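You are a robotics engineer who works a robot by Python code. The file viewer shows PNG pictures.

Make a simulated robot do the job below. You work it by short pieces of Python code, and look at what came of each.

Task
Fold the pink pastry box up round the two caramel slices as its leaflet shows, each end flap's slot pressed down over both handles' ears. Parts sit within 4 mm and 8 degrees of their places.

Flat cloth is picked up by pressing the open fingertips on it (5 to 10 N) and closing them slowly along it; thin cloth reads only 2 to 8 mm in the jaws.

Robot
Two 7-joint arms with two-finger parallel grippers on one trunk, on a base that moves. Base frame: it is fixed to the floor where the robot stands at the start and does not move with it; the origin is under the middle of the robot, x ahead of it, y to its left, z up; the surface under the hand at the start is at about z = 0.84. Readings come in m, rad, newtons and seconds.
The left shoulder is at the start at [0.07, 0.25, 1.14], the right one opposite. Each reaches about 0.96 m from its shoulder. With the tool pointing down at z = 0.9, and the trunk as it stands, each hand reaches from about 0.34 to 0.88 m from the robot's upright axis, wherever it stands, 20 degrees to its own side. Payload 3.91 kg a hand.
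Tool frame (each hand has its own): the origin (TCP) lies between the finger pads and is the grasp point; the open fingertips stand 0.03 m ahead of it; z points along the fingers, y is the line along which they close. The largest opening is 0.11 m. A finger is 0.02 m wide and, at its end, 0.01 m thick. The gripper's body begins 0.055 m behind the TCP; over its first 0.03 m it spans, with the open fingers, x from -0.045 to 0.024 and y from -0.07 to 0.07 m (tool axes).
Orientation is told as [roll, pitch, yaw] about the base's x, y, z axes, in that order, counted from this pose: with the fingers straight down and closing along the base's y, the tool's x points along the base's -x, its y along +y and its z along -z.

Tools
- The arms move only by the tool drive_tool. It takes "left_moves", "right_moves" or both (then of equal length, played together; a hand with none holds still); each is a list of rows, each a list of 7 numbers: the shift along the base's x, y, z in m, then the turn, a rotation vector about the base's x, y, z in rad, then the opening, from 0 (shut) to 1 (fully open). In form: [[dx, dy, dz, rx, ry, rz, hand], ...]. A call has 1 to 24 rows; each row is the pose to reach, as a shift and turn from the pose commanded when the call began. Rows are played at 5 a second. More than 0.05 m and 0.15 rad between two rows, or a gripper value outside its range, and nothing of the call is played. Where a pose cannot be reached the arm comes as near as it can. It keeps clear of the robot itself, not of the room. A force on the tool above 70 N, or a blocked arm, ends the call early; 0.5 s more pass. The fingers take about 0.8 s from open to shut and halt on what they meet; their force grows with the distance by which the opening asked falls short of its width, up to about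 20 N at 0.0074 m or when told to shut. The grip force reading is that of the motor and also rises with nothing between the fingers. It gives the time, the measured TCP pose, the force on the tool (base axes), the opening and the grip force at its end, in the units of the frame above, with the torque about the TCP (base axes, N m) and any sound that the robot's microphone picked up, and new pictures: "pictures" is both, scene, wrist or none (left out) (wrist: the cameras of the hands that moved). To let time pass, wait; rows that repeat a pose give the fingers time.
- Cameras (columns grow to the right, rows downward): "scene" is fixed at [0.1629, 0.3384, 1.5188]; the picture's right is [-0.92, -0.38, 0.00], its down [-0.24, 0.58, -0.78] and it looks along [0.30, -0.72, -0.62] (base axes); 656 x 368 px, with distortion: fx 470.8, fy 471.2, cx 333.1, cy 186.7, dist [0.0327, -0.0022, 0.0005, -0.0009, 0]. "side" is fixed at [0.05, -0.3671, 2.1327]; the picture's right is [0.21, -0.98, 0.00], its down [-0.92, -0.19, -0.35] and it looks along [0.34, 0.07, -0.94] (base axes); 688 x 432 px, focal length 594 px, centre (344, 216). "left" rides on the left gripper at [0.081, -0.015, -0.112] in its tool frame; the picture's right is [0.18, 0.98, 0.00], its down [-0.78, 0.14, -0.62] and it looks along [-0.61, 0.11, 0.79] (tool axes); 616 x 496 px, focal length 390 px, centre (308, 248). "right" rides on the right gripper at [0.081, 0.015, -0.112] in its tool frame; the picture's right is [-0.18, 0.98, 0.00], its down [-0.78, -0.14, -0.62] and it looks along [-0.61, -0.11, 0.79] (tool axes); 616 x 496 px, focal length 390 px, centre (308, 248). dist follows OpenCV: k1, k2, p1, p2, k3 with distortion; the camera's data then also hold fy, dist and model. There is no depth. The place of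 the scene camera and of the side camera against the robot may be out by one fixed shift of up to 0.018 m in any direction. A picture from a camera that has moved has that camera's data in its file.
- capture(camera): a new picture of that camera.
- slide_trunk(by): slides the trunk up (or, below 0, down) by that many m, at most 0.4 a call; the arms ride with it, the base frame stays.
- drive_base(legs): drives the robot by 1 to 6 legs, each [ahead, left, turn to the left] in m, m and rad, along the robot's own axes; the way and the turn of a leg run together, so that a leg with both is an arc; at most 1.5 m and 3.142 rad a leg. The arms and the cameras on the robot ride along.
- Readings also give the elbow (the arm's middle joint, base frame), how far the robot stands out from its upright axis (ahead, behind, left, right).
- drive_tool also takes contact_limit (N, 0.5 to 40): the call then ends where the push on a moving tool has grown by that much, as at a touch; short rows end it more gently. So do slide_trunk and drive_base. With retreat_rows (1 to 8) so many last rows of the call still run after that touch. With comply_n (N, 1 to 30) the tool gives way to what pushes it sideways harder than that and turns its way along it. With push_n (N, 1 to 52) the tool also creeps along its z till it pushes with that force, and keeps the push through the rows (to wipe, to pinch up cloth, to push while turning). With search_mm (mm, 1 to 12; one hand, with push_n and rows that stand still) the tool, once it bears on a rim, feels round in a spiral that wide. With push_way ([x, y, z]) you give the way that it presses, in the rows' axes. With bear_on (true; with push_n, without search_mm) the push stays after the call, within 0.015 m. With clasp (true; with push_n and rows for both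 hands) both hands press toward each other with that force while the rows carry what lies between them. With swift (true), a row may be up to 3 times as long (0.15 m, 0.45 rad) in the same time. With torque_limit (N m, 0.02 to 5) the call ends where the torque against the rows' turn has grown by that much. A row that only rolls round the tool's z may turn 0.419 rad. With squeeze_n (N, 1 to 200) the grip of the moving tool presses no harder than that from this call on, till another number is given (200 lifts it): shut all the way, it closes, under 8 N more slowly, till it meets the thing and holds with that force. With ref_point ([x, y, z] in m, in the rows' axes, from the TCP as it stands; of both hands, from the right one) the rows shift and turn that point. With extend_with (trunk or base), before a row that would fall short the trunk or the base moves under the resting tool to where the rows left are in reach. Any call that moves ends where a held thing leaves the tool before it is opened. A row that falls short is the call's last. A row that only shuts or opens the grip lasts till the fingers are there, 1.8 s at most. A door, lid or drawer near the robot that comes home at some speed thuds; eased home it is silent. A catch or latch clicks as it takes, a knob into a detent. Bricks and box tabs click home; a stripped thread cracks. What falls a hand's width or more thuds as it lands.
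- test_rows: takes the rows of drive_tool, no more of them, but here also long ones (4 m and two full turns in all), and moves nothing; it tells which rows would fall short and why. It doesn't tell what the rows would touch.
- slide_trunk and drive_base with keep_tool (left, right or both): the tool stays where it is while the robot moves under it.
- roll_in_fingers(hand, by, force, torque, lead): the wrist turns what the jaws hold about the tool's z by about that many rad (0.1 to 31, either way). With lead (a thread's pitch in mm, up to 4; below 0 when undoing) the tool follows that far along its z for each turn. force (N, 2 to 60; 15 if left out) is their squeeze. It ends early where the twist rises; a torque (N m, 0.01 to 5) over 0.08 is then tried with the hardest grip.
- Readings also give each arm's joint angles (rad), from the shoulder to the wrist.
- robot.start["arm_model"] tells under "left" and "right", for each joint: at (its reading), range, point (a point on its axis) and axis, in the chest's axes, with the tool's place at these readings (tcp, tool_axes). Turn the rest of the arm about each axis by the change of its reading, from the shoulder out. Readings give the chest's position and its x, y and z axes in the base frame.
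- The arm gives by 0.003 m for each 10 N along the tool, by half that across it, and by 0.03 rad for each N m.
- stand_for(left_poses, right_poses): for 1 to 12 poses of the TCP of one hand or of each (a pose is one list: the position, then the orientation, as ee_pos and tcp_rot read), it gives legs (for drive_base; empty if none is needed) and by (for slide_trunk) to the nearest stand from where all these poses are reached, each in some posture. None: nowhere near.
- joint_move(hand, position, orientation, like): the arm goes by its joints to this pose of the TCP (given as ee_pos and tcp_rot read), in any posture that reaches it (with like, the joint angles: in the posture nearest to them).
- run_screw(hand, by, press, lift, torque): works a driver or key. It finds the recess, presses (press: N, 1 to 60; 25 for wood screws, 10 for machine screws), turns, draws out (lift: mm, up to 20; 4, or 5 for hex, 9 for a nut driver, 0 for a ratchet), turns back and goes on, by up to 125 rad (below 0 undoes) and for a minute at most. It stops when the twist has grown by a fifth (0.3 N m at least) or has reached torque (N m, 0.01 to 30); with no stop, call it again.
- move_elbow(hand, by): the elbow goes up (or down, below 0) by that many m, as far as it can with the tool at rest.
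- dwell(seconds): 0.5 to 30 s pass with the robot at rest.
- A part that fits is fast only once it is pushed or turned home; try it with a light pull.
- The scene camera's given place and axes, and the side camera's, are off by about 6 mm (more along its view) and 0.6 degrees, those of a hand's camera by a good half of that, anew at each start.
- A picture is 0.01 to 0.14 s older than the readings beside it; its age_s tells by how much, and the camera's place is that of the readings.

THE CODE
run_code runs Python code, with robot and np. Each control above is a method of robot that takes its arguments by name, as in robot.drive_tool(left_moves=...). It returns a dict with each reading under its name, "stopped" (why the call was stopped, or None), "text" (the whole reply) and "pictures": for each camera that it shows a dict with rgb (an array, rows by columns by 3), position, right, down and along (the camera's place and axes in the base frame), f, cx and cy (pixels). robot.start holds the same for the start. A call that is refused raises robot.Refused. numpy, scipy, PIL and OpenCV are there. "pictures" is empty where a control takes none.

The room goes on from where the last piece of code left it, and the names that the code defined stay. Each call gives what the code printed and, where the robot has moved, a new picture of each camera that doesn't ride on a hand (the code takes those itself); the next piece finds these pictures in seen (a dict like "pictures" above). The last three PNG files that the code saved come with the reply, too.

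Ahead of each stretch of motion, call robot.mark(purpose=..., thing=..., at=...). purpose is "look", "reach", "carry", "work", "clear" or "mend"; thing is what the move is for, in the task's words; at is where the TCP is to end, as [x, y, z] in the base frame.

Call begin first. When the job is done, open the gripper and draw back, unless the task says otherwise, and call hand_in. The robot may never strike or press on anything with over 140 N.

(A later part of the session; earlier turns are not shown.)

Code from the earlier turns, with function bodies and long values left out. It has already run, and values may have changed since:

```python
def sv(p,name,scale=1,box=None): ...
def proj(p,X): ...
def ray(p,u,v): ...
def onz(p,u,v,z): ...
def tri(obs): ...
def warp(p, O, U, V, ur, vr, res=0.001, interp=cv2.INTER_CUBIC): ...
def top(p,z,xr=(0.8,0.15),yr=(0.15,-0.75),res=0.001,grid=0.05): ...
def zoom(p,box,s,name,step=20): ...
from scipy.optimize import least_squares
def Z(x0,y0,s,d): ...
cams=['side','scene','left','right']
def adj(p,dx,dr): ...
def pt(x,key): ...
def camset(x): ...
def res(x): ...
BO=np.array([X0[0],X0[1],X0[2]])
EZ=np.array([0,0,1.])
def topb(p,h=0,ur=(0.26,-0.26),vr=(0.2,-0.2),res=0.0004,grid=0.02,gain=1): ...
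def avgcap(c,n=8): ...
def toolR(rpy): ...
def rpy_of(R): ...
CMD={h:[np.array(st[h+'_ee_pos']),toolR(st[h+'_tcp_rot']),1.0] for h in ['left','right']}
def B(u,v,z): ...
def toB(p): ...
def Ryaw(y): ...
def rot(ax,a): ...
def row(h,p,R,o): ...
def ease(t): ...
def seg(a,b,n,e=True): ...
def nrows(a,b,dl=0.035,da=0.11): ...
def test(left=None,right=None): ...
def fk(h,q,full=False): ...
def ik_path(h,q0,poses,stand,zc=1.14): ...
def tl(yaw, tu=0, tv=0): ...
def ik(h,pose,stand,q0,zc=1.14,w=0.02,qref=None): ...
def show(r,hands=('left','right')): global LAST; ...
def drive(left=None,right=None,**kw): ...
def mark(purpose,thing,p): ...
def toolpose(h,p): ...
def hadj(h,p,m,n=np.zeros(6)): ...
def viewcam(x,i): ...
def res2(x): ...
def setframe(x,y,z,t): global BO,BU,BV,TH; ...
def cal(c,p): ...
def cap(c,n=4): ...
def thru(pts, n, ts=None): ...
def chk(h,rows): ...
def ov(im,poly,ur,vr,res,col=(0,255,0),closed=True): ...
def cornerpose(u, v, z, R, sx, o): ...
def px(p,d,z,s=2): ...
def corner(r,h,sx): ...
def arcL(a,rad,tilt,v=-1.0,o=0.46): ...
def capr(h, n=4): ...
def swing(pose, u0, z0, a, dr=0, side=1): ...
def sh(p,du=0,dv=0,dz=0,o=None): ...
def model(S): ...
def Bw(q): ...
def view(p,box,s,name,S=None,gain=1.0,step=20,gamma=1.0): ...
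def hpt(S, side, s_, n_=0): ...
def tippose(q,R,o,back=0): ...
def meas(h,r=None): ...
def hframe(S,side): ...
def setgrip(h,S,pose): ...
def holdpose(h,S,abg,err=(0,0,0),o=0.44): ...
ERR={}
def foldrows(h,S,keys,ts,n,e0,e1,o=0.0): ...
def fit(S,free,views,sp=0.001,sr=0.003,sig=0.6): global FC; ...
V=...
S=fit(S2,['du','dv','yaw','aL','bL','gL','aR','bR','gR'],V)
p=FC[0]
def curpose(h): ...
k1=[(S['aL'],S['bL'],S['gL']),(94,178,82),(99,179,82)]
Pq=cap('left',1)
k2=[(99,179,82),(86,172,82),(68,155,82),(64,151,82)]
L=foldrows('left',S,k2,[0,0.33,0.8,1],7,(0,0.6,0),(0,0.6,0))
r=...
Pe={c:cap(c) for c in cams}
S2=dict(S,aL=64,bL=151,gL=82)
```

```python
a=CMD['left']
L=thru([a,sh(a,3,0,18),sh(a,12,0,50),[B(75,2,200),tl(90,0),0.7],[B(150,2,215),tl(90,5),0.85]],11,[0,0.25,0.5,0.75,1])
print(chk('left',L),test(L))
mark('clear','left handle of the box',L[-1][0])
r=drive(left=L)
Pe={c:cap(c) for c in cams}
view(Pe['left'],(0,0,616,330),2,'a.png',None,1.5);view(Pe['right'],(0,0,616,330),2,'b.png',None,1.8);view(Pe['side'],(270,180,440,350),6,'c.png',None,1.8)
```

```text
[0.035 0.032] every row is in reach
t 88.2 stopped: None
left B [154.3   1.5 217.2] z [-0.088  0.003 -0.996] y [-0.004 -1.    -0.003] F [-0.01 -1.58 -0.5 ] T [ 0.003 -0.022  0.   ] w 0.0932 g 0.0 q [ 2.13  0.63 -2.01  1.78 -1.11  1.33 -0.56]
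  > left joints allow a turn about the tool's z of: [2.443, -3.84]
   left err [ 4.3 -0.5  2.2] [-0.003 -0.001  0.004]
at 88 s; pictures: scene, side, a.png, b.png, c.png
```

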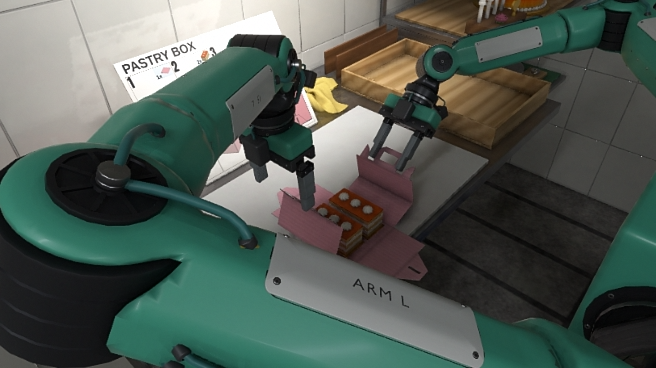

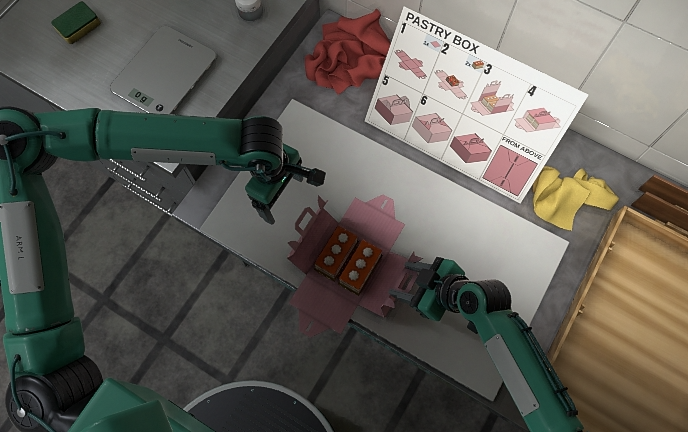

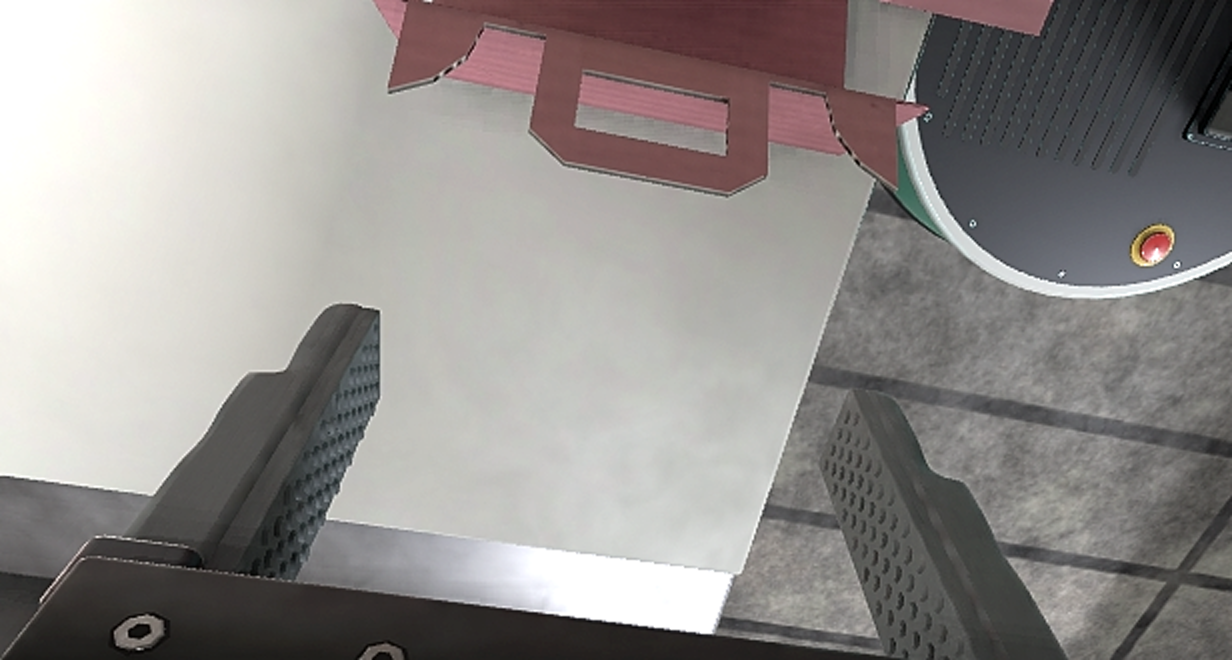

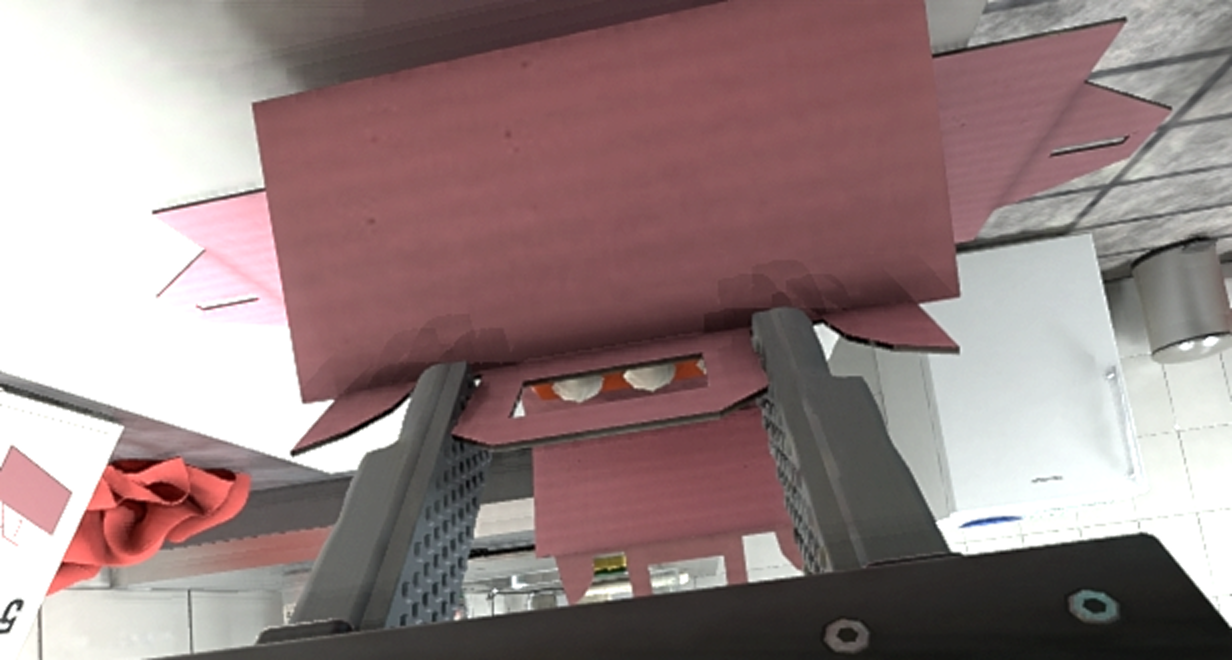

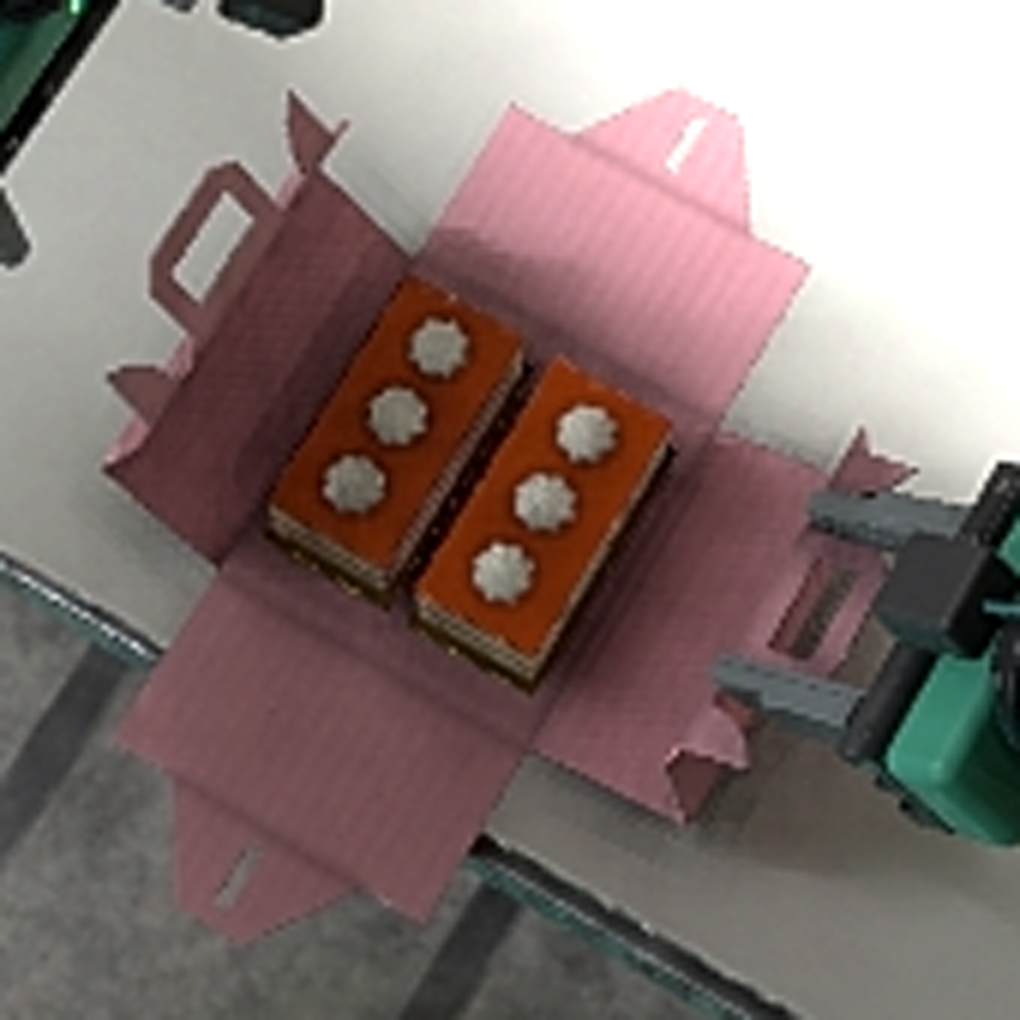

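```python
V=[(Pe['left'],Z(0,0,2,{('ear',1,1):(389,92),('top',1,1):(564,163),('ch',1,1):(529,130),('lid',1,-1):(930,109),('ear',1,-1):(899,190),('top',1,-1):(731,195),('ch',1,-1):(766,177),('ew',1,-1):(1035,35),('w',1,-1):(843,155)})),
   (Pe['right'],Z(0,0,2,{('ear',-1,1):(291,453),('ear',-1,-1):(960,350),('lid',-1,1):(302,402),('lid',-1,-1):(960,296),('ew',-1,1):(152,211),('w',-1,1):(252,103),('ew',-1,-1):(1126,18),('ft',-1,-1):(1171,107),('lid',1,1):(538,556)})),
   (Pe['side'],Z(270,180,6,{('ew',1,-1):(115,738),('ew',-1,-1):(428,924),('ew',-1,1):(812,266),('ew',1,1):(512,101),('w',1,-1):(102,468),('lid',1,1):(347,120),('ear',1,1):(290,88),('ear',1,-1):(106,376)}))]
S=fit(dict(S,aL=50,bL=120,gL=50),['du','dv','yaw','aL','bL','gL','aR','bR','gR'],V)
print(hpt(S,1,0),hpt(S,1,41.8))
view(Pe['side'],(270,180,440,350),6,'c.png',S,1.8)
```

```text
rms 0.61 {'du': '1.8+-0.5', 'dv': '1.8+-0.4', 'yaw': '0.5+-0.1', 'aL': '47.3+-0.4', 'bL': '108.7+-0.3', 'gL': '56.4+-0.6', 'aR': '19.4+-0.3', 'bR': '100.4+-0.3', 'gR': '36.1+-0.4'} [ 1.3  0.7  0.7  0.7  0.7 -0.7 -0.1 -0.3 -0.8 -0.2 -1.1  1. ]
[ 92.7027   1.0329 111.3427] [115.8459   1.0329 146.1512]
at 88 s; pictures: c.png
```

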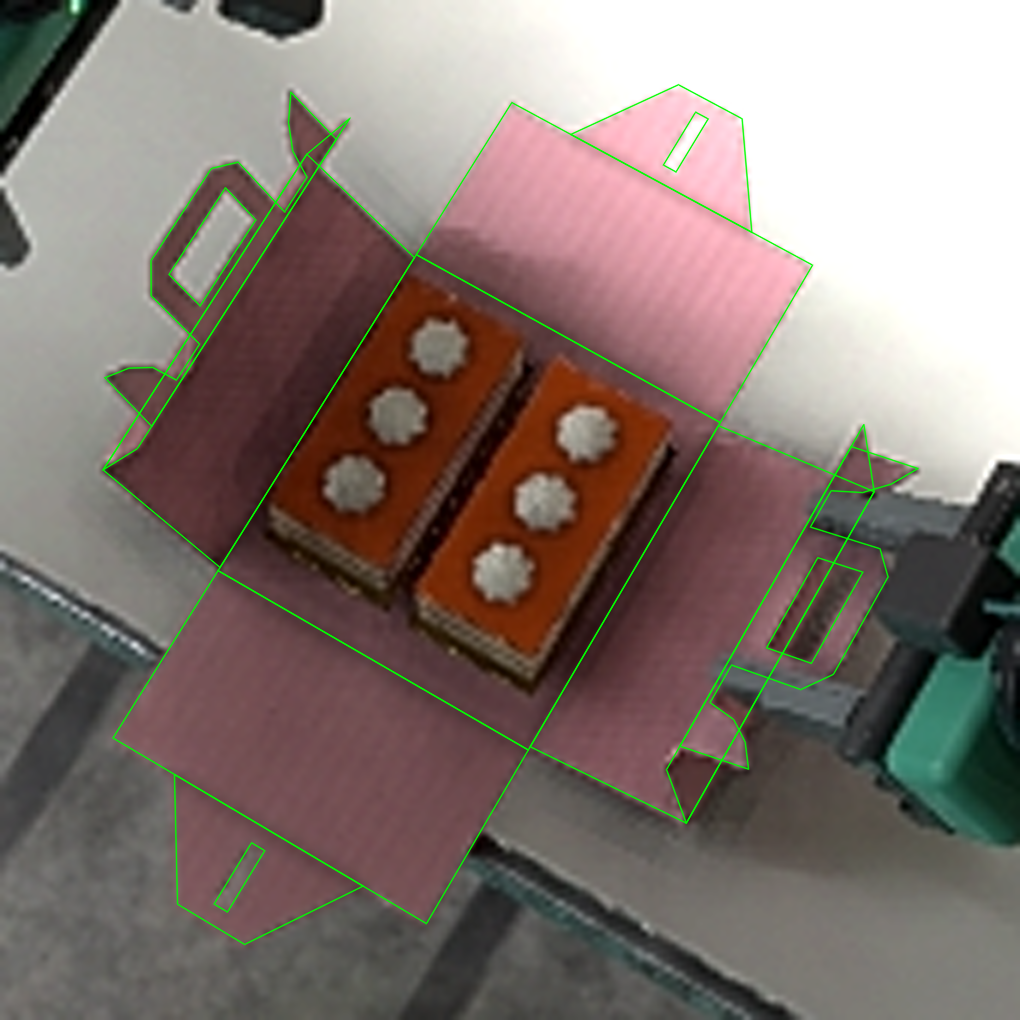

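```python
ERR['right']=toB(toolpose('right',avgcap('right',1))[0])-toB(CMD['right'][0]);print(ERR['right'])
setgrip('right',S,curpose('right'))
kR=[(S['aR'],S['bR'],S['gR']),(40,124,48),(45,150,55),(44,168,58),(57,172,63),(72,176,67),(88,178,69)]
Rr=foldrows('right',S,kR,[0,0.2,0.38,0.53,0.68,0.84,1],22,(0,0,0),(2.5,0,-1.0))
def wallpush(S,al,gap=0,back=0,o=0.45,tilt=60):
    a=np.radians(al);R=tl(90+S['yaw'],tilt)
    u=S['du']+66.3+52*np.cos(a)+(1+gap)*np.sin(a);z=52*np.sin(a)-(1+gap)*np.cos(a)
    p=cornerpose(u,S['dv'],z,R,1,o);p[0]=p[0]-R[:,2]*back/1000;return p
preW=wallpush(S,S['aL'],gap=5,back=22)
a=CMD['left']
L=thru([a,tippose([190,2,150],tl(90,22),0.7),tippose([185,2,85],tl(90,47),0.55),preW],22,[0,0.33,0.7,1])
tt=test(L,Rr);print(chk('left',L),chk('right',Rr),tt)
assert 'every row' in tt
mark('work','right lid and wall of the box',Rr[-1][0])
r=drive(left=L,right=Rr)
Pe={c:cap(c) for c in cams}
S2=dict(S,aR=88,bR=178,gR=69)
view(Pe['left'],(0,0,616,330),2,'a.png',S2,1.5);view(Pe['right'],(0,0,616,330),2,'b.png',S2,1.8);view(Pe['scene'],(250,130,450,310),6,'c.png',S2,1.5)
```

```text
[-3.5612  0.1697 -1.6368]
[0.014 0.054] [0.012 0.054] every row is in reach
t 94.2 stopped: None
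left B [157.4  -0.2  52.9] z [-0.868  0.003 -0.497] y [-0.007 -1.     0.006] F [-0.16  0.16  0.3 ] T [-0.006 -0.019  0.03 ] w 0.0488 g 0.0 q [ 1.45  0.97 -1.78  1.78 -0.6   0.71 -1.4 ]
right B [ -5.5   3.1 103.8] z [ 0.204  0.005 -0.979] y [-0.    -1.    -0.005] F [0.06 0.19 0.6 ] T [-0.054 -0.034  0.02 ] w 0.0554 g 15.4 q [ 1.95  0.34 -2.05  1.71  1.98 -1.   -0.39]
  > left joints allow a turn about the tool's z of: [1.92, -5.061]
  > right joints allow a turn about the tool's z of: [3.84, -2.618]
   left err [ 0.2 -1.9  1. ] [-0.001 -0.004  0.003]
   right err [-1.2  1.2 -4.2] [-0.001  0.004 -0.001]
at 94 s; pictures: scene, side, a.png, b.png, c.png
```

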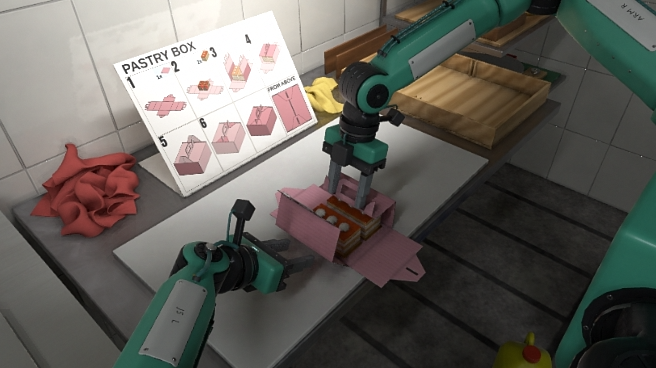

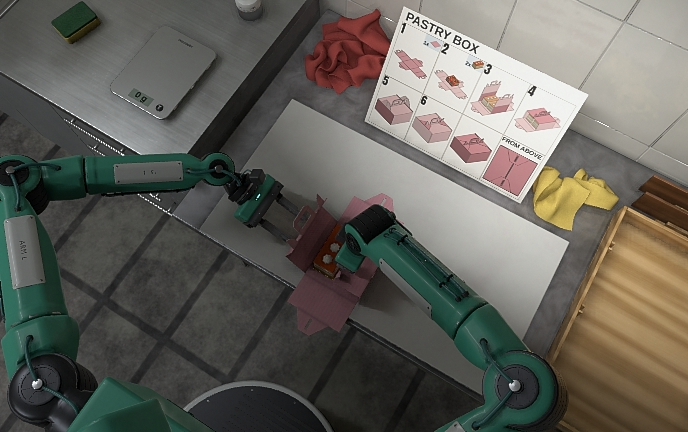

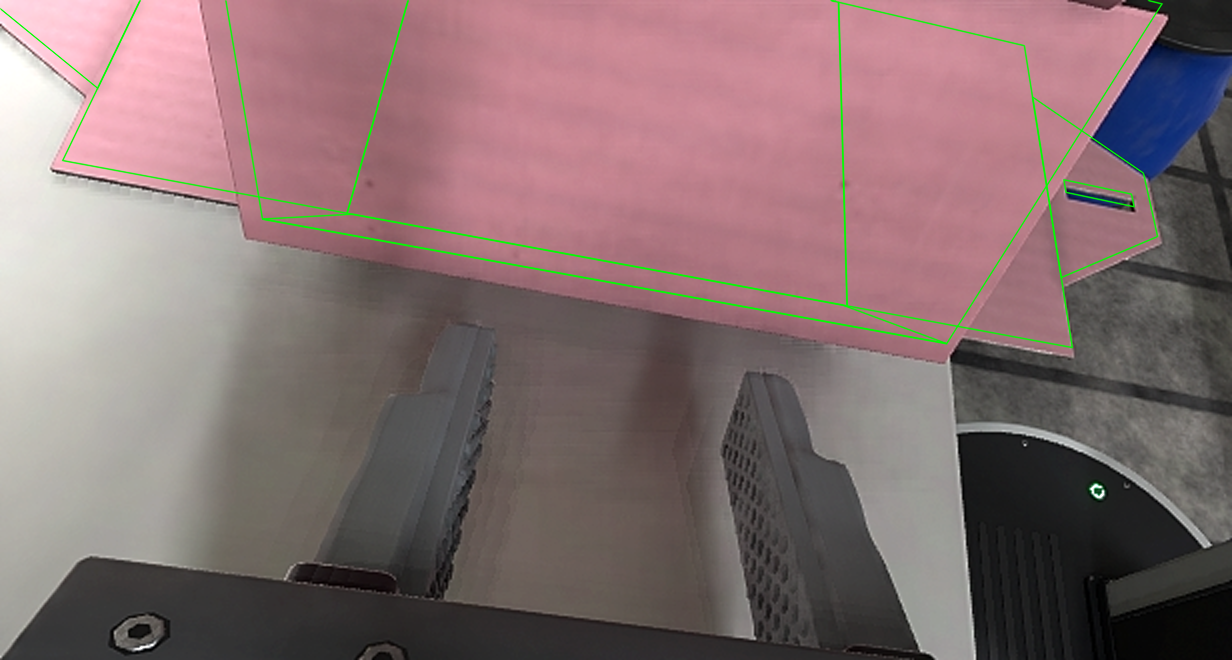

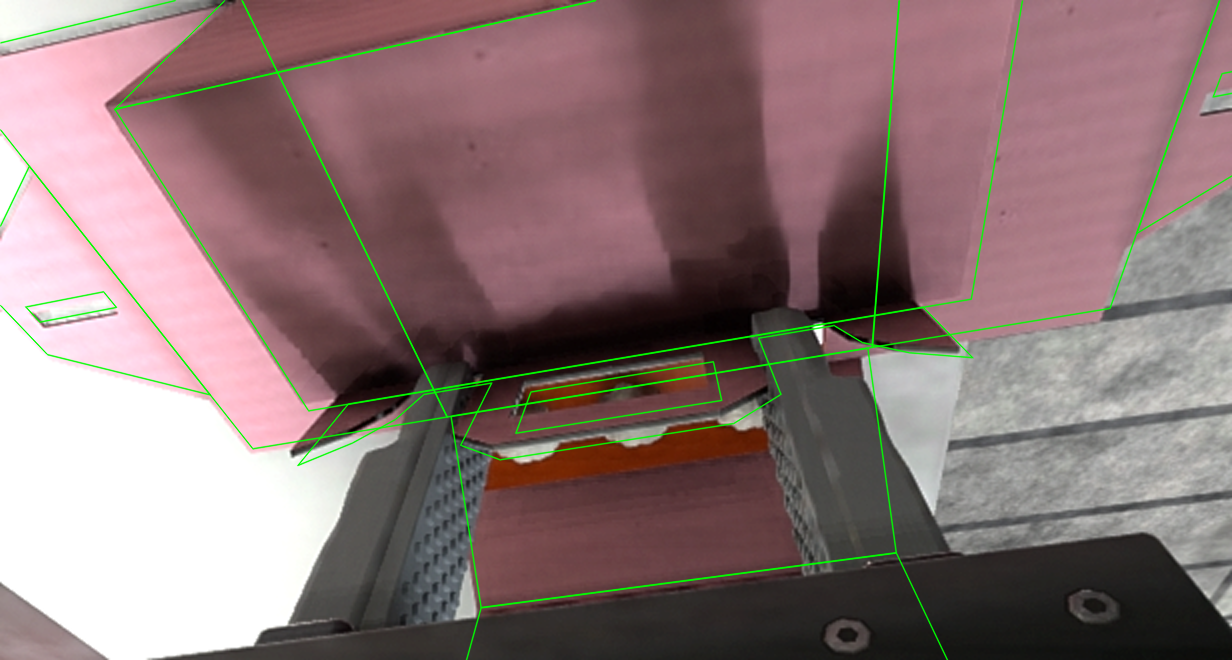

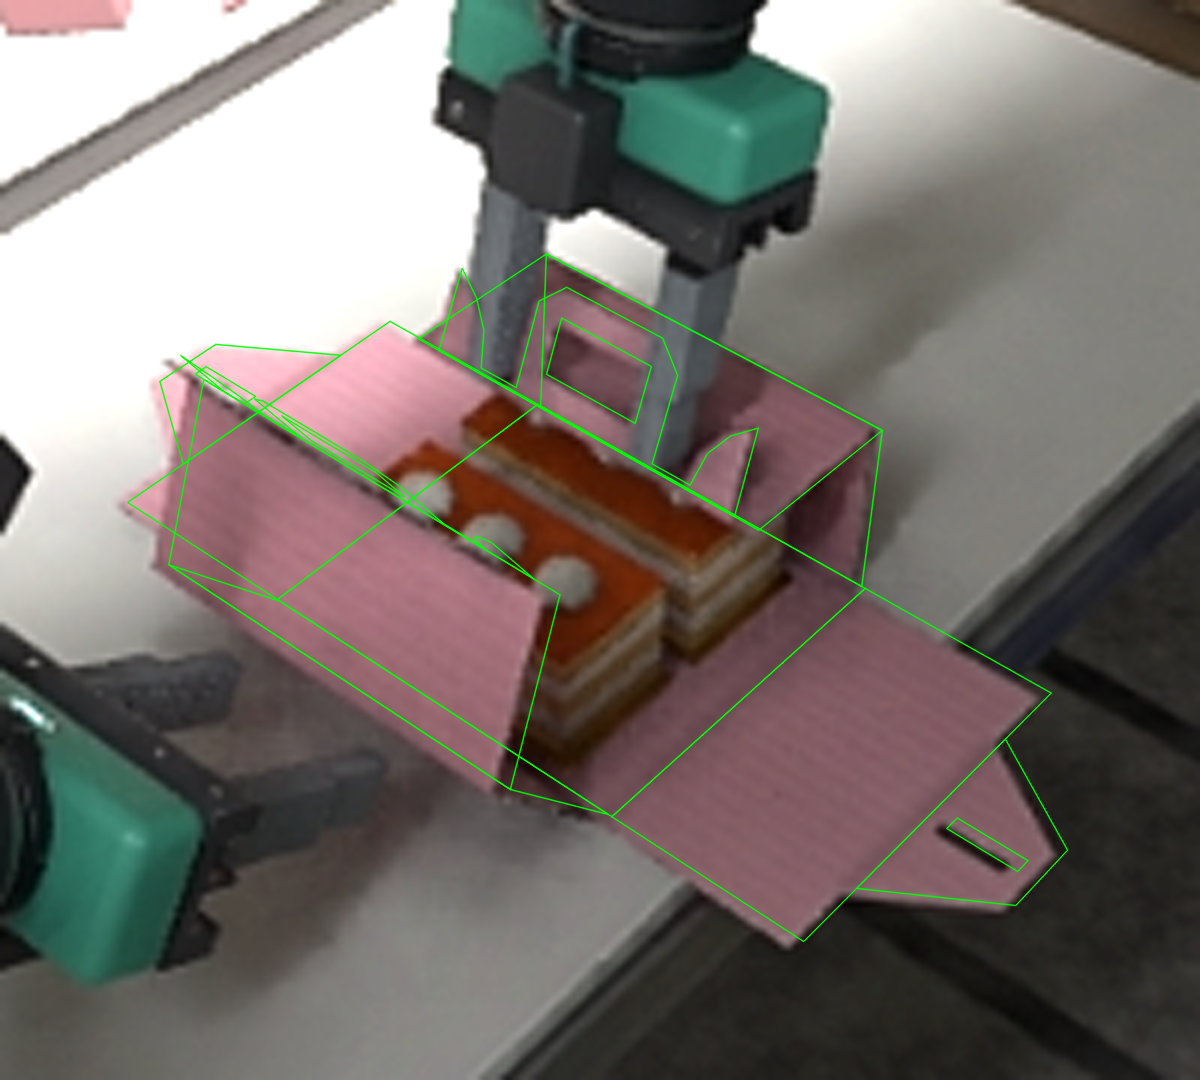

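```python
V=[(Pe['left'],Z(0,0,2,{('w',1,1):(245,238),('w',1,-1):(946,362),('lid',1,-1):(1167,17),('ew',1,1):(51,169),('fb',1,1):(85,96),('ew',1,-1):(1072,355),('ft',1,-1):(1161,243)})),
   (Pe['right'],Z(0,0,2,{('ear',-1,1):(291,453),('ear',-1,-1):(960,350),('lid',-1,1):(302,402),('lid',-1,-1):(959,297),('w',-1,1):(106,104),('ew',1,1):(250,454),('ew',1,-1):(1100,321),('fb',1,-1):(1130,241),('fb',-1,1):(34,178)})),
   (Pe['scene'],Z(250,130,6,{('ew',1,-1):(790,948),('ew',-1,-1):(1041,700),('ew',1,1):(119,506),('ew',-1,1):(383,326),('ft',1,-1):(1003,911),('ft',-1,-1):(1056,857),('w',-1,-1):(882,432),('w',1,-1):(493,794),('w',1,1):(151,568),('lid',1,-1):(542,597),('lid',1,1):(162,360),('ear',-1,-1):(754,430)}))]
S=fit(S2,['du','dv','yaw','aL','bL','gL','aR','bR','gR'],V)
print(hpt(S,-1,0))
```

```text
rms 1.04 {'du': '5.5+-0.4', 'dv': '4.0+-0.3', 'yaw': '0.2+-0.1', 'aL': '46.8+-0.2', 'bL': '107.9+-0.4', 'gL': '56.4+-50.0', 'aR': '85.0+-0.2', 'bR': '179.4+-0.3', 'gR': '68.3+-0.4'} [ 0.6 -1.2 -1.3 -0.2 -1.2 -1.1  0.6  0.5  0.1 -0.3 -0.7 -0.1]
[-1.3553  4.0378 67.7423]
at 94 s; pictures: none, as the robot has not moved
```

```python
setgrip('right',S,curpose('right'))
k1=[(S['aR'],S['bR'],S['gR']),(93,179,68),(98,179,68),(98,179,68),(85,168,67),(64,138,61),(50,114,55)]
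Rr=foldrows('right',S,k1,[0,0.12,0.25,0.33,0.52,0.78,1],17,(0,0,0),(0,0,-1.5))
tt=test(None,Rr);print(chk('right',Rr),tt)
mark('work','right wall of the box',Rr[4][0])
r=drive(right=Rr)
assert not r['stopped']
r=drive(right=[sh(Rr[-1],o=0.58)])
S.update(aR=47,bR=108,gR=52)
def forkpose(u,v,z,tilt,w):
    # right hand, closing along u; (u,z) = inner edge of its right fingertip; w = opening in mm
    R=tl(S['yaw'],-tilt);y=R[:,1]
    return [B(u,v,z)+y*w/2000-R[:,2]*0.030,R,w/110]
def backoff(p,d): return [p[0]-p[1][:,2]*d/1000,p[1],p[2]]
q=hpt(S,-1,8,-13);VF=S['dv']-12
preF=backoff(forkpose(q[0],VF,q[2],30,110),52)
a=CMD['right'];b=backoff(a,48)
Rr=thru([a,b,[(b[0]+preF[0])/2+0.006*EZ,tl(45,-28),0.8],preF],17,[0,0.24,0.62,1])
tt=test(None,Rr);print(chk('right',Rr),tt)
assert 'every row' in tt
mark('reach','both handles of the box',forkpose(q[0],VF,q[2],30,110)[0])
r=drive(right=Rr)
Pe={c:cap(c) for c in cams}
view(Pe['left'],(0,0,616,330),2,'a.png',S,1.5);view(Pe['right'],(0,0,616,330),2,'b.png',S,1.8);view(Pe['scene'],(250,110,450,290),6,'c.png',S,1.5)
```

```text
[0.012 0.03 ] every row is in reach
t 98.0 stopped: None
right B [-92.5   1.9 147.4] z [ 0.419 -0.    -0.908] y [-0.006 -1.    -0.003] F [ 0.66 -0.23 -0.3 ] T [-0.171 -0.005 -0.02 ] w 0.0554 g 15.5 q [ 1.93  0.67 -1.96  1.82  2.05 -0.98 -0.6 ]
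  > right joints allow a turn about the tool's z of: [4.014, -2.443]
   right err [-3.  -0.4 -3.8] [ 0.    -0.     0.005]
t 98.8 stopped: None
right B [-92.9   1.5 147.6] z [ 0.417  0.003 -0.909] y [-0.001 -1.    -0.004] F [0.16 0.47 0.5 ] T [-0.009  0.003  0.03 ] w 0.0636 g 0.1 q [ 1.93  0.67 -1.96  1.82  2.05 -0.98 -0.6 ]
  > left_mean force: [0.08, -0.01, 0.27]
  > right_mean force: [0.23, 0.12, 0.18]
  > right joints allow a turn about the tool's z of: [4.014, -2.443]
   right err [-3.3 -0.7 -3.6] [-0.001 -0.002 -0.   ]
[0.016 0.122] every row is in reach
t 102.7 stopped: None
right B [-96.8  -8.2 206.3] z [ 0.499  0.001 -0.867] y [ 0.867 -0.003  0.499] F [-0.48 -0.16  0.1 ] T [0.035 0.009 0.03 ] w 0.1094 g 0.1 q [ 2.14  0.68 -2.11  1.85  2.31 -0.9   0.83]
  > right joints allow a turn about the tool's z of: [2.443, -4.014]
   right err [-1.7  0.  -1.9] [ 0.    -0.002 -0.002]
at 103 s; pictures: scene, side, a.png, b.png, c.png
```

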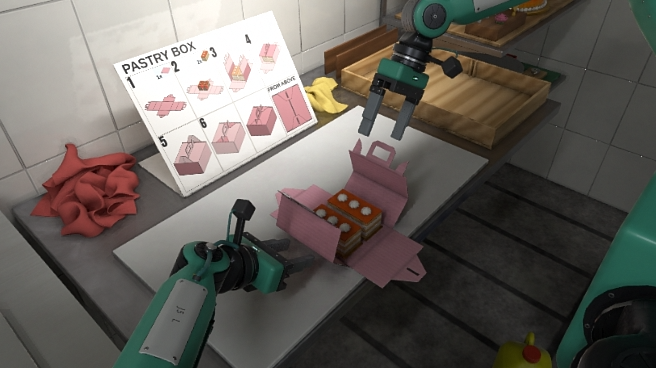

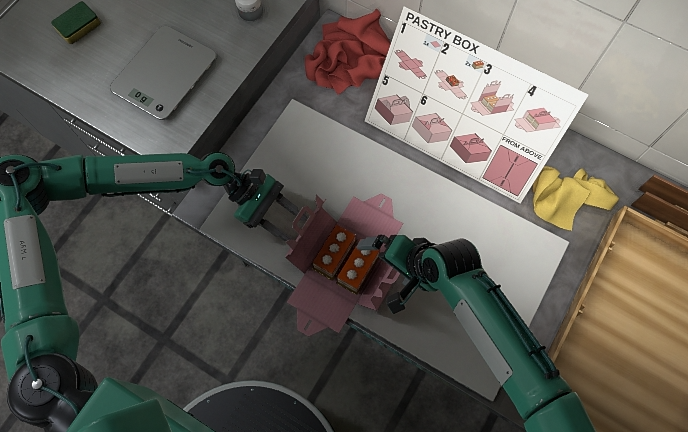

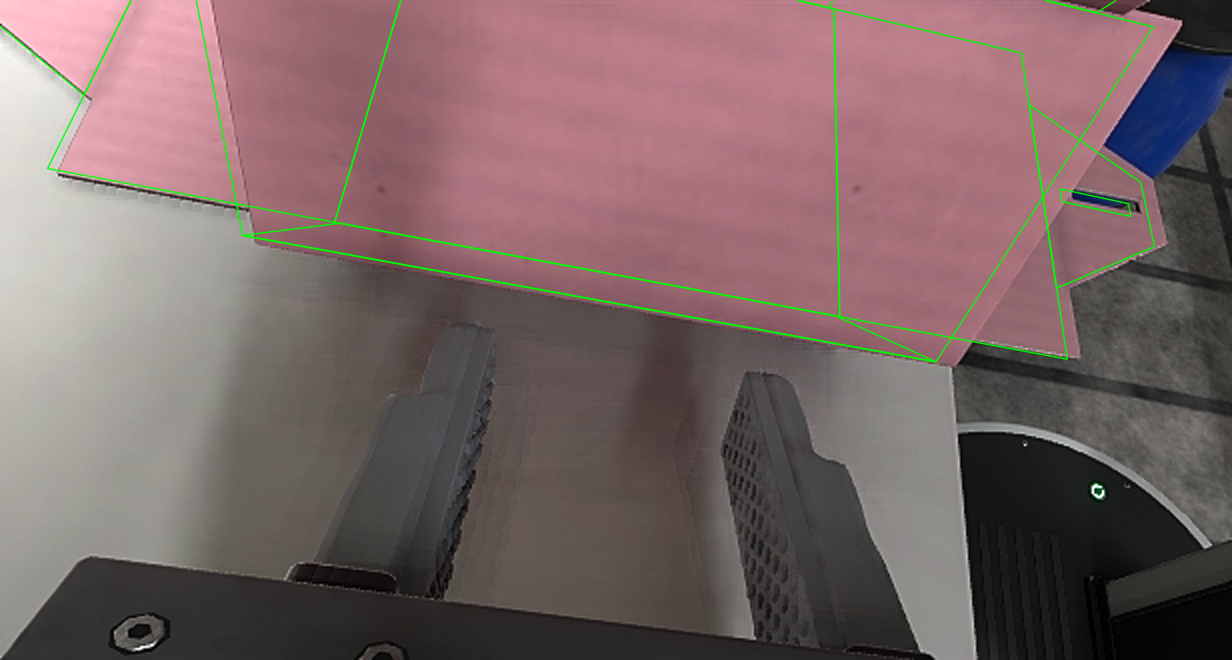

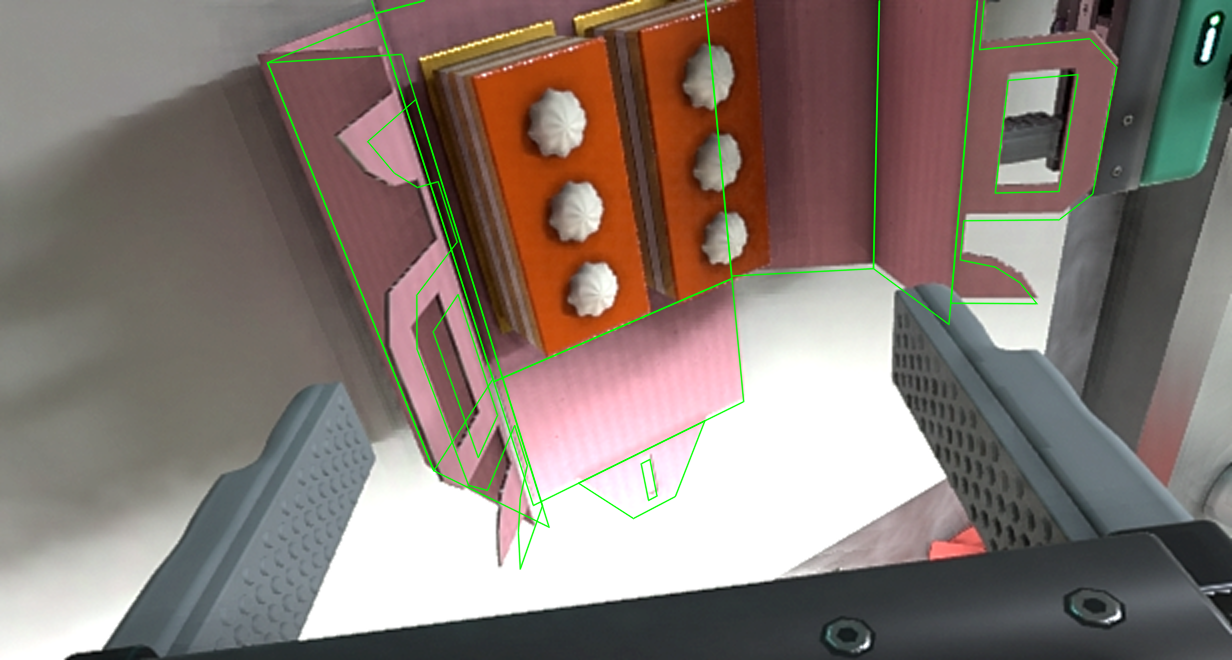

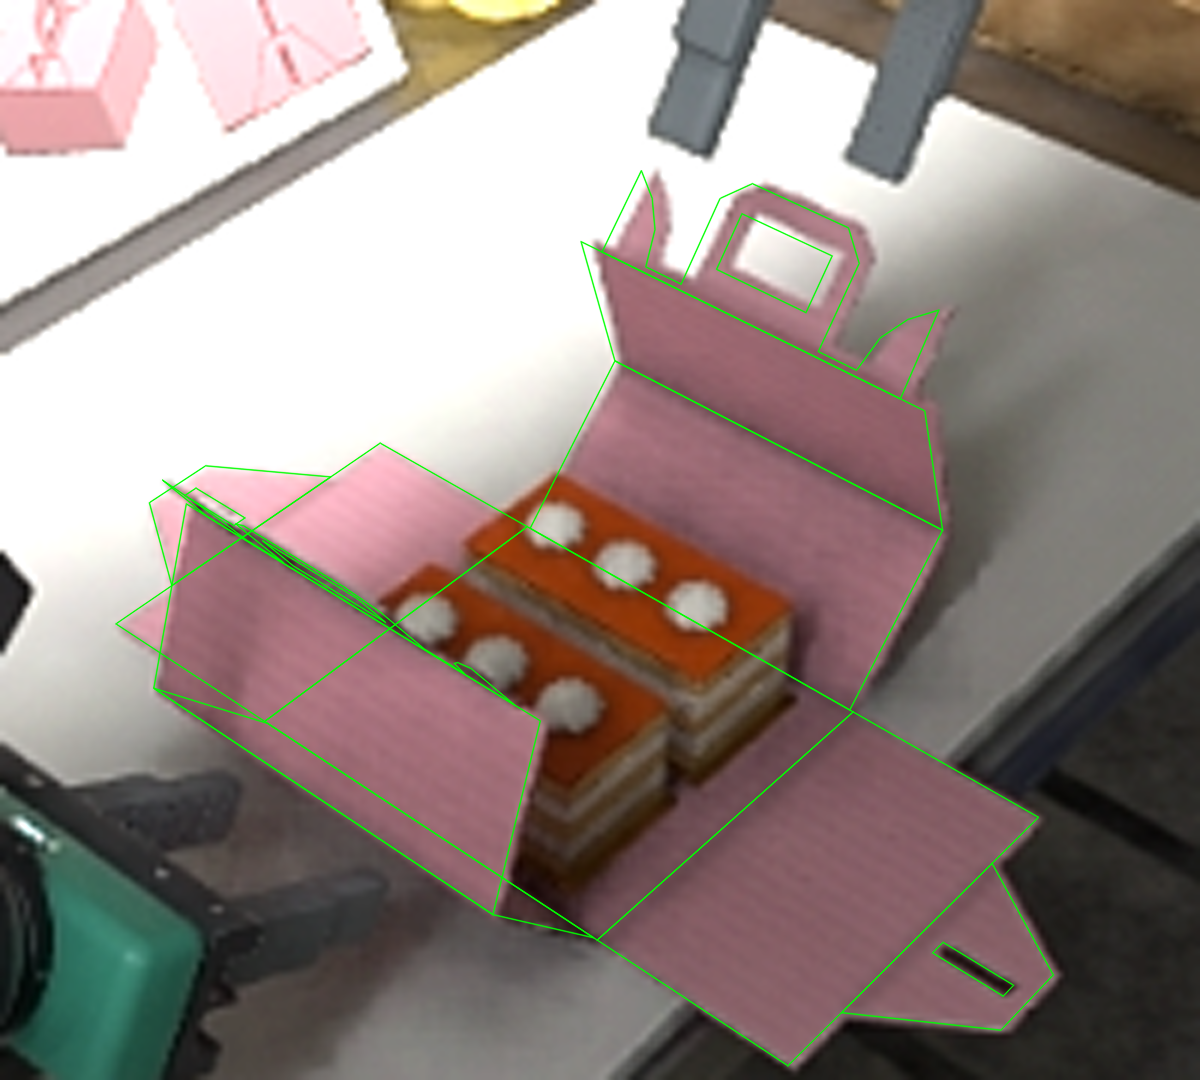

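```python
V=[(Pe['left'],Z(0,0,2,{('w',1,1):(255,241),('w',1,-1):(954,366),('lid',1,-1):(1183,20),('ew',1,1):(58,174),('fb',1,1):(91,99),('ew',1,-1):(1080,357),('ft',1,-1):(1167,243)})),
   (Pe['right'],Z(0,0,2,{('ear',-1,-1):(336,136),('ear',-1,1):(499,567),('w',-1,-1):(257,56),('lid',-1,-1):(381,46),('ear',1,1):(1040,298),('top',1,-1):(1095,30),('top',1,1):(1097,192),('ch',1,1):(1064,213),('w',1,1):(874,263),('ew',1,1):(745,397)})),
   (Pe['scene'],Z(250,110,6,{('ew',1,-1):(794,1071),('ew',-1,-1):(1045,823),('ew',1,1):(121,628),('ew',-1,1):(385,447),('ft',1,-1):(1007,1035),('ft',-1,-1):(1060,979),('w',-1,-1):(951,537),('w',1,-1):(497,919),('w',1,1):(153,691),('lid',1,-1):(546,722),('lid',1,1):(164,482),('ear',-1,-1):(954,305),('ear',-1,1):(656,168),('lid',-1,1):(595,240),('lid',-1,-1):(937,408)}))]
S=fit(S,['du','dv','yaw','aL','bL','gL','aR','bR','gR'],V)
for s_ in (1,-1): print(hpt(S,s_,0),hpt(S,s_,41.8))
from scipy.optimize import minimize
def chainpts(a,b,g):
    a,b,g=np.radians([a,b,g]);H0=np.array([66.3,0]);H1=H0+67.3*np.array([np.cos(a),np.sin(a)]);H2=H1+65.3*np.array([np.cos(b),np.sin(b)]);d=np.array([np.cos(g),np.sin(g)])
    return H1,H2,H2+41.8*d
def settle(rest,tip,tilt,x0):
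    # finger (outer side of the chain): tip = inner edge, leaning outward by tilt; frictionless
    t=np.radians(tilt);ax=np.array([np.sin(t),np.cos(t)]);nr=np.array([np.cos(t),-np.sin(t)])
    th0=np.array([rest[0],rest[1]-rest[0],rest[2]-rest[1]]);k=np.array([1,1,0.65])
    def E(x): return np.sum(k*(np.array([x[0],x[1]-x[0],x[2]-x[1]])-th0)**2)/1000
    def con(x):
        H1,H2,T=chainpts(*x);g=np.radians(x[2]);b=np.radians(x[1])
        no=np.array([np.sin(g),-np.cos(g)]);nl=np.array([np.sin(b),-np.cos(b)])
        return np.array([-(T-tip)@nr-0.6,(tip-H2)@no-0.6,(tip-H2)@nl-0.6])
    s=minimize(E,x0,constraints={'type':'ineq','fun':con},method='SLSQP');return s.x,con(s.x)
x=np.array([S['aR'],S['bR'],S['gR']]);rest=x.copy()
for tip,tilt in [((104,116),30),((90,119),30),((70,119),30),((50,115),30),((36,110),30),((34,107),15),((32,104),0),((20,98),0),((10,92),0),((3,86),0),((2,68.5),0)]:
    x,c=settle(rest,np.array(tip,float),tilt,x);H1,H2,T=chainpts(*x);print(tip,tilt,x.round(0),H2.round(0),T.round(0),c.round(1))
for al in (60,70,78,82,86): print(al,[q.round(0) for q in chainpts(al,al+61,al+9)])
```

```text
rms 2.22 {'du': '5.9+-0.4', 'dv': '2.0+-0.3', 'yaw': '0.4+-0.1', 'aL': '47.1+-0.2', 'bL': '107.9+-0.3', 'gL': '66.2+-1.8', 'aR': '47.0+-0.5', 'bR': '105.8+-0.3', 'gR': '46.4+-0.7'} [ 0.1 -1.2 -1.2  0.1 -1.5 -0.9  3.3 -0.   1.4  2.9  3.8 -3.9]
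[ 97.9367   1.3195 111.4158] [114.8176   1.3195 149.6555]
[-88.5366   2.6102 112.0189] [-117.3456    2.6102  142.3056]
(104, 116) 30 [ 48. 108.  49.] [ 92. 112.] [119. 144.] [ 0.   6.2 12.3]
(90, 119) 30 [ 52. 113.  56.] [ 82. 113.] [106. 147.] [-0.   2.3  8.9]
(70, 119) 30 [ 59. 122.  64.] [ 66. 113.] [ 85. 150.] [2.4 0.  5.8]
(50, 115) 30 [ 67. 133.  76.] [ 48. 109.] [ 58. 150.] [9.6 0.  4.7]
(36, 110) 30 [ 73. 142.  84.] [ 35. 105.] [ 39. 146.] [14.9 -0.   4.1]
(34, 107) 15 [ 74. 142.  84.] [ 33. 104.] [ 37. 146.] [ 6.2 -0.   1.9]
(32, 104) 0 [ 74. 145.  90.] [ 31. 102.] [ 31. 144.] [0. 0. 1.]
(20, 98) 0 [ 81. 151.  92.] [19. 98.] [ 18. 139.] [ 1.6 -0.  -0. ]
(10, 92) 0 [ 86. 159. 100.] [10. 91.] [  2. 132.] [7.3 0.  0.9]
(3, 86) 0 [ 90. 165. 106.] [ 3. 85.] [ -9. 125.] [11.2  0.   0.9]
(2, 68.5) 0 [ 89. 179. 120.] [ 2. 68.] [-19. 104.] [20.8 -0.   0. ]
60 [array([100.,  58.]), array([ 66., 114.]), array([ 81., 153.])]
70 [array([89., 63.]), array([ 46., 113.]), array([ 54., 154.])]
78 [array([80., 66.]), array([ 31., 109.]), array([ 33., 150.])]
82 [array([76., 67.]), array([ 24., 106.]), array([ 23., 148.])]
86 [array([71., 67.]), array([ 16., 103.]), array([ 13., 144.])]
at 103 s; pictures: none, as the robot has not moved
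```

```python
V[1]=(Pe['right'],Z(0,0,2,{('ear',-1,-1):(336,136),('ear',-1,1):(499,567),('w',-1,-1):(257,56),('lid',-1,-1):(381,46),('ear',1,1):(1040,298),('ch',1,-1):(1095,30),('top',1,-1):(1120,60),('top',1,1):(1097,192),('ch',1,1):(1064,213),('w',1,1):(874,263),('ew',1,1):(745,397)}))
S=fit(S,['du','dv','yaw','aL','bL','gL','aR','bR','gR'],V)
VF=S['dv']-12;du=S['du']
def fk_(u,z,tilt,w,e=(1.7,0,2.5)): return sh(forkpose(du+u,VF,z,tilt,w),*e)
Rr=thru([CMD['right'],fk_(-124,143,30,110),fk_(-110,119,30,110),fk_(-90,120,30,110),fk_(-68,120,30,110),fk_(-50,116,30,110),fk_(-37,111,30,110)],18,[0,0.14,0.33,0.5,0.67,0.84,1])
L=thru([CMD['left'],wallpush(S,47,gap=4,back=6),wallpush(S,48),wallpush(S,56),wallpush(S,65),wallpush(S,72),wallpush(S,76),wallpush(S,76)],18,[0,0.12,0.24,0.42,0.6,0.76,0.88,1])
tt=test(L,Rr);print(chk('left',L),chk('right',Rr),tt)
assert 'every row' in tt
mark('work','walls and handles of the box',Rr[-1][0])
r=drive(left=L,right=Rr)
Pe={c:cap(c) for c in cams}
S2=dict(S,aL=76,bL=137,gL=85,aR=73,bR=141,gR=83)
view(Pe['left'],(0,0,616,330),2,'a.png',S2,1.5);view(Pe['right'],(0,0,616,330),2,'b.png',S2,1.8);view(Pe['scene'],(250,110,450,290),6,'c.png',S2,1.5)
```

```text
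rms 0.90 {'du': '5.8+-0.4', 'dv': '2.5+-0.3', 'yaw': '0.3+-0.1', 'aL': '47.0+-0.2', 'bL': '107.3+-0.3', 'gL': '61.5+-1.9', 'aR': '44.5+-0.5', 'bR': '105.7+-0.3', 'gR': '48.5+-0.7'} [ 0.7 -1.1 -1.4 -0.5 -1.7 -1.3  0.5 -0.8 -0.1  0.2 -0.1 -0.2]
[0.007 0.001] [0.01 0.  ] every row is in reach
t 106.8 stopped: None
left B [117.    2.3  55.9] z [-0.867  0.003 -0.498] y [-0.007 -1.     0.006] F [ 1.02  0.82 -0.6 ] T [-0.029 -0.022  0.02 ] w 0.0488 g 0.1 q [ 1.47  0.9  -1.79  1.78 -0.63  0.64 -1.33]
right B [  1.3 -10.8 165.4] z [ 0.499  0.001 -0.867] y [ 0.867 -0.005  0.499] F [-1.39  0.26  0.5 ] T [-0.022 -0.003  0.02 ] w 0.1094 g 0.1 q [ 2.07  0.44 -2.1   1.8   2.26 -0.74  0.98]
  > left joints allow a turn about the tool's z of: [1.92, -5.061]
  > right joints allow a turn about the tool's z of: [2.443, -4.189]
   left err [ 0.9 -0.2 -1. ] [ 0.002 -0.003  0.004]
   right err [-1.9 -1.1 -1.6] [-0.001 -0.002 -0.   ]
at 107 s; pictures: scene, side, a.png, b.png, c.png
```

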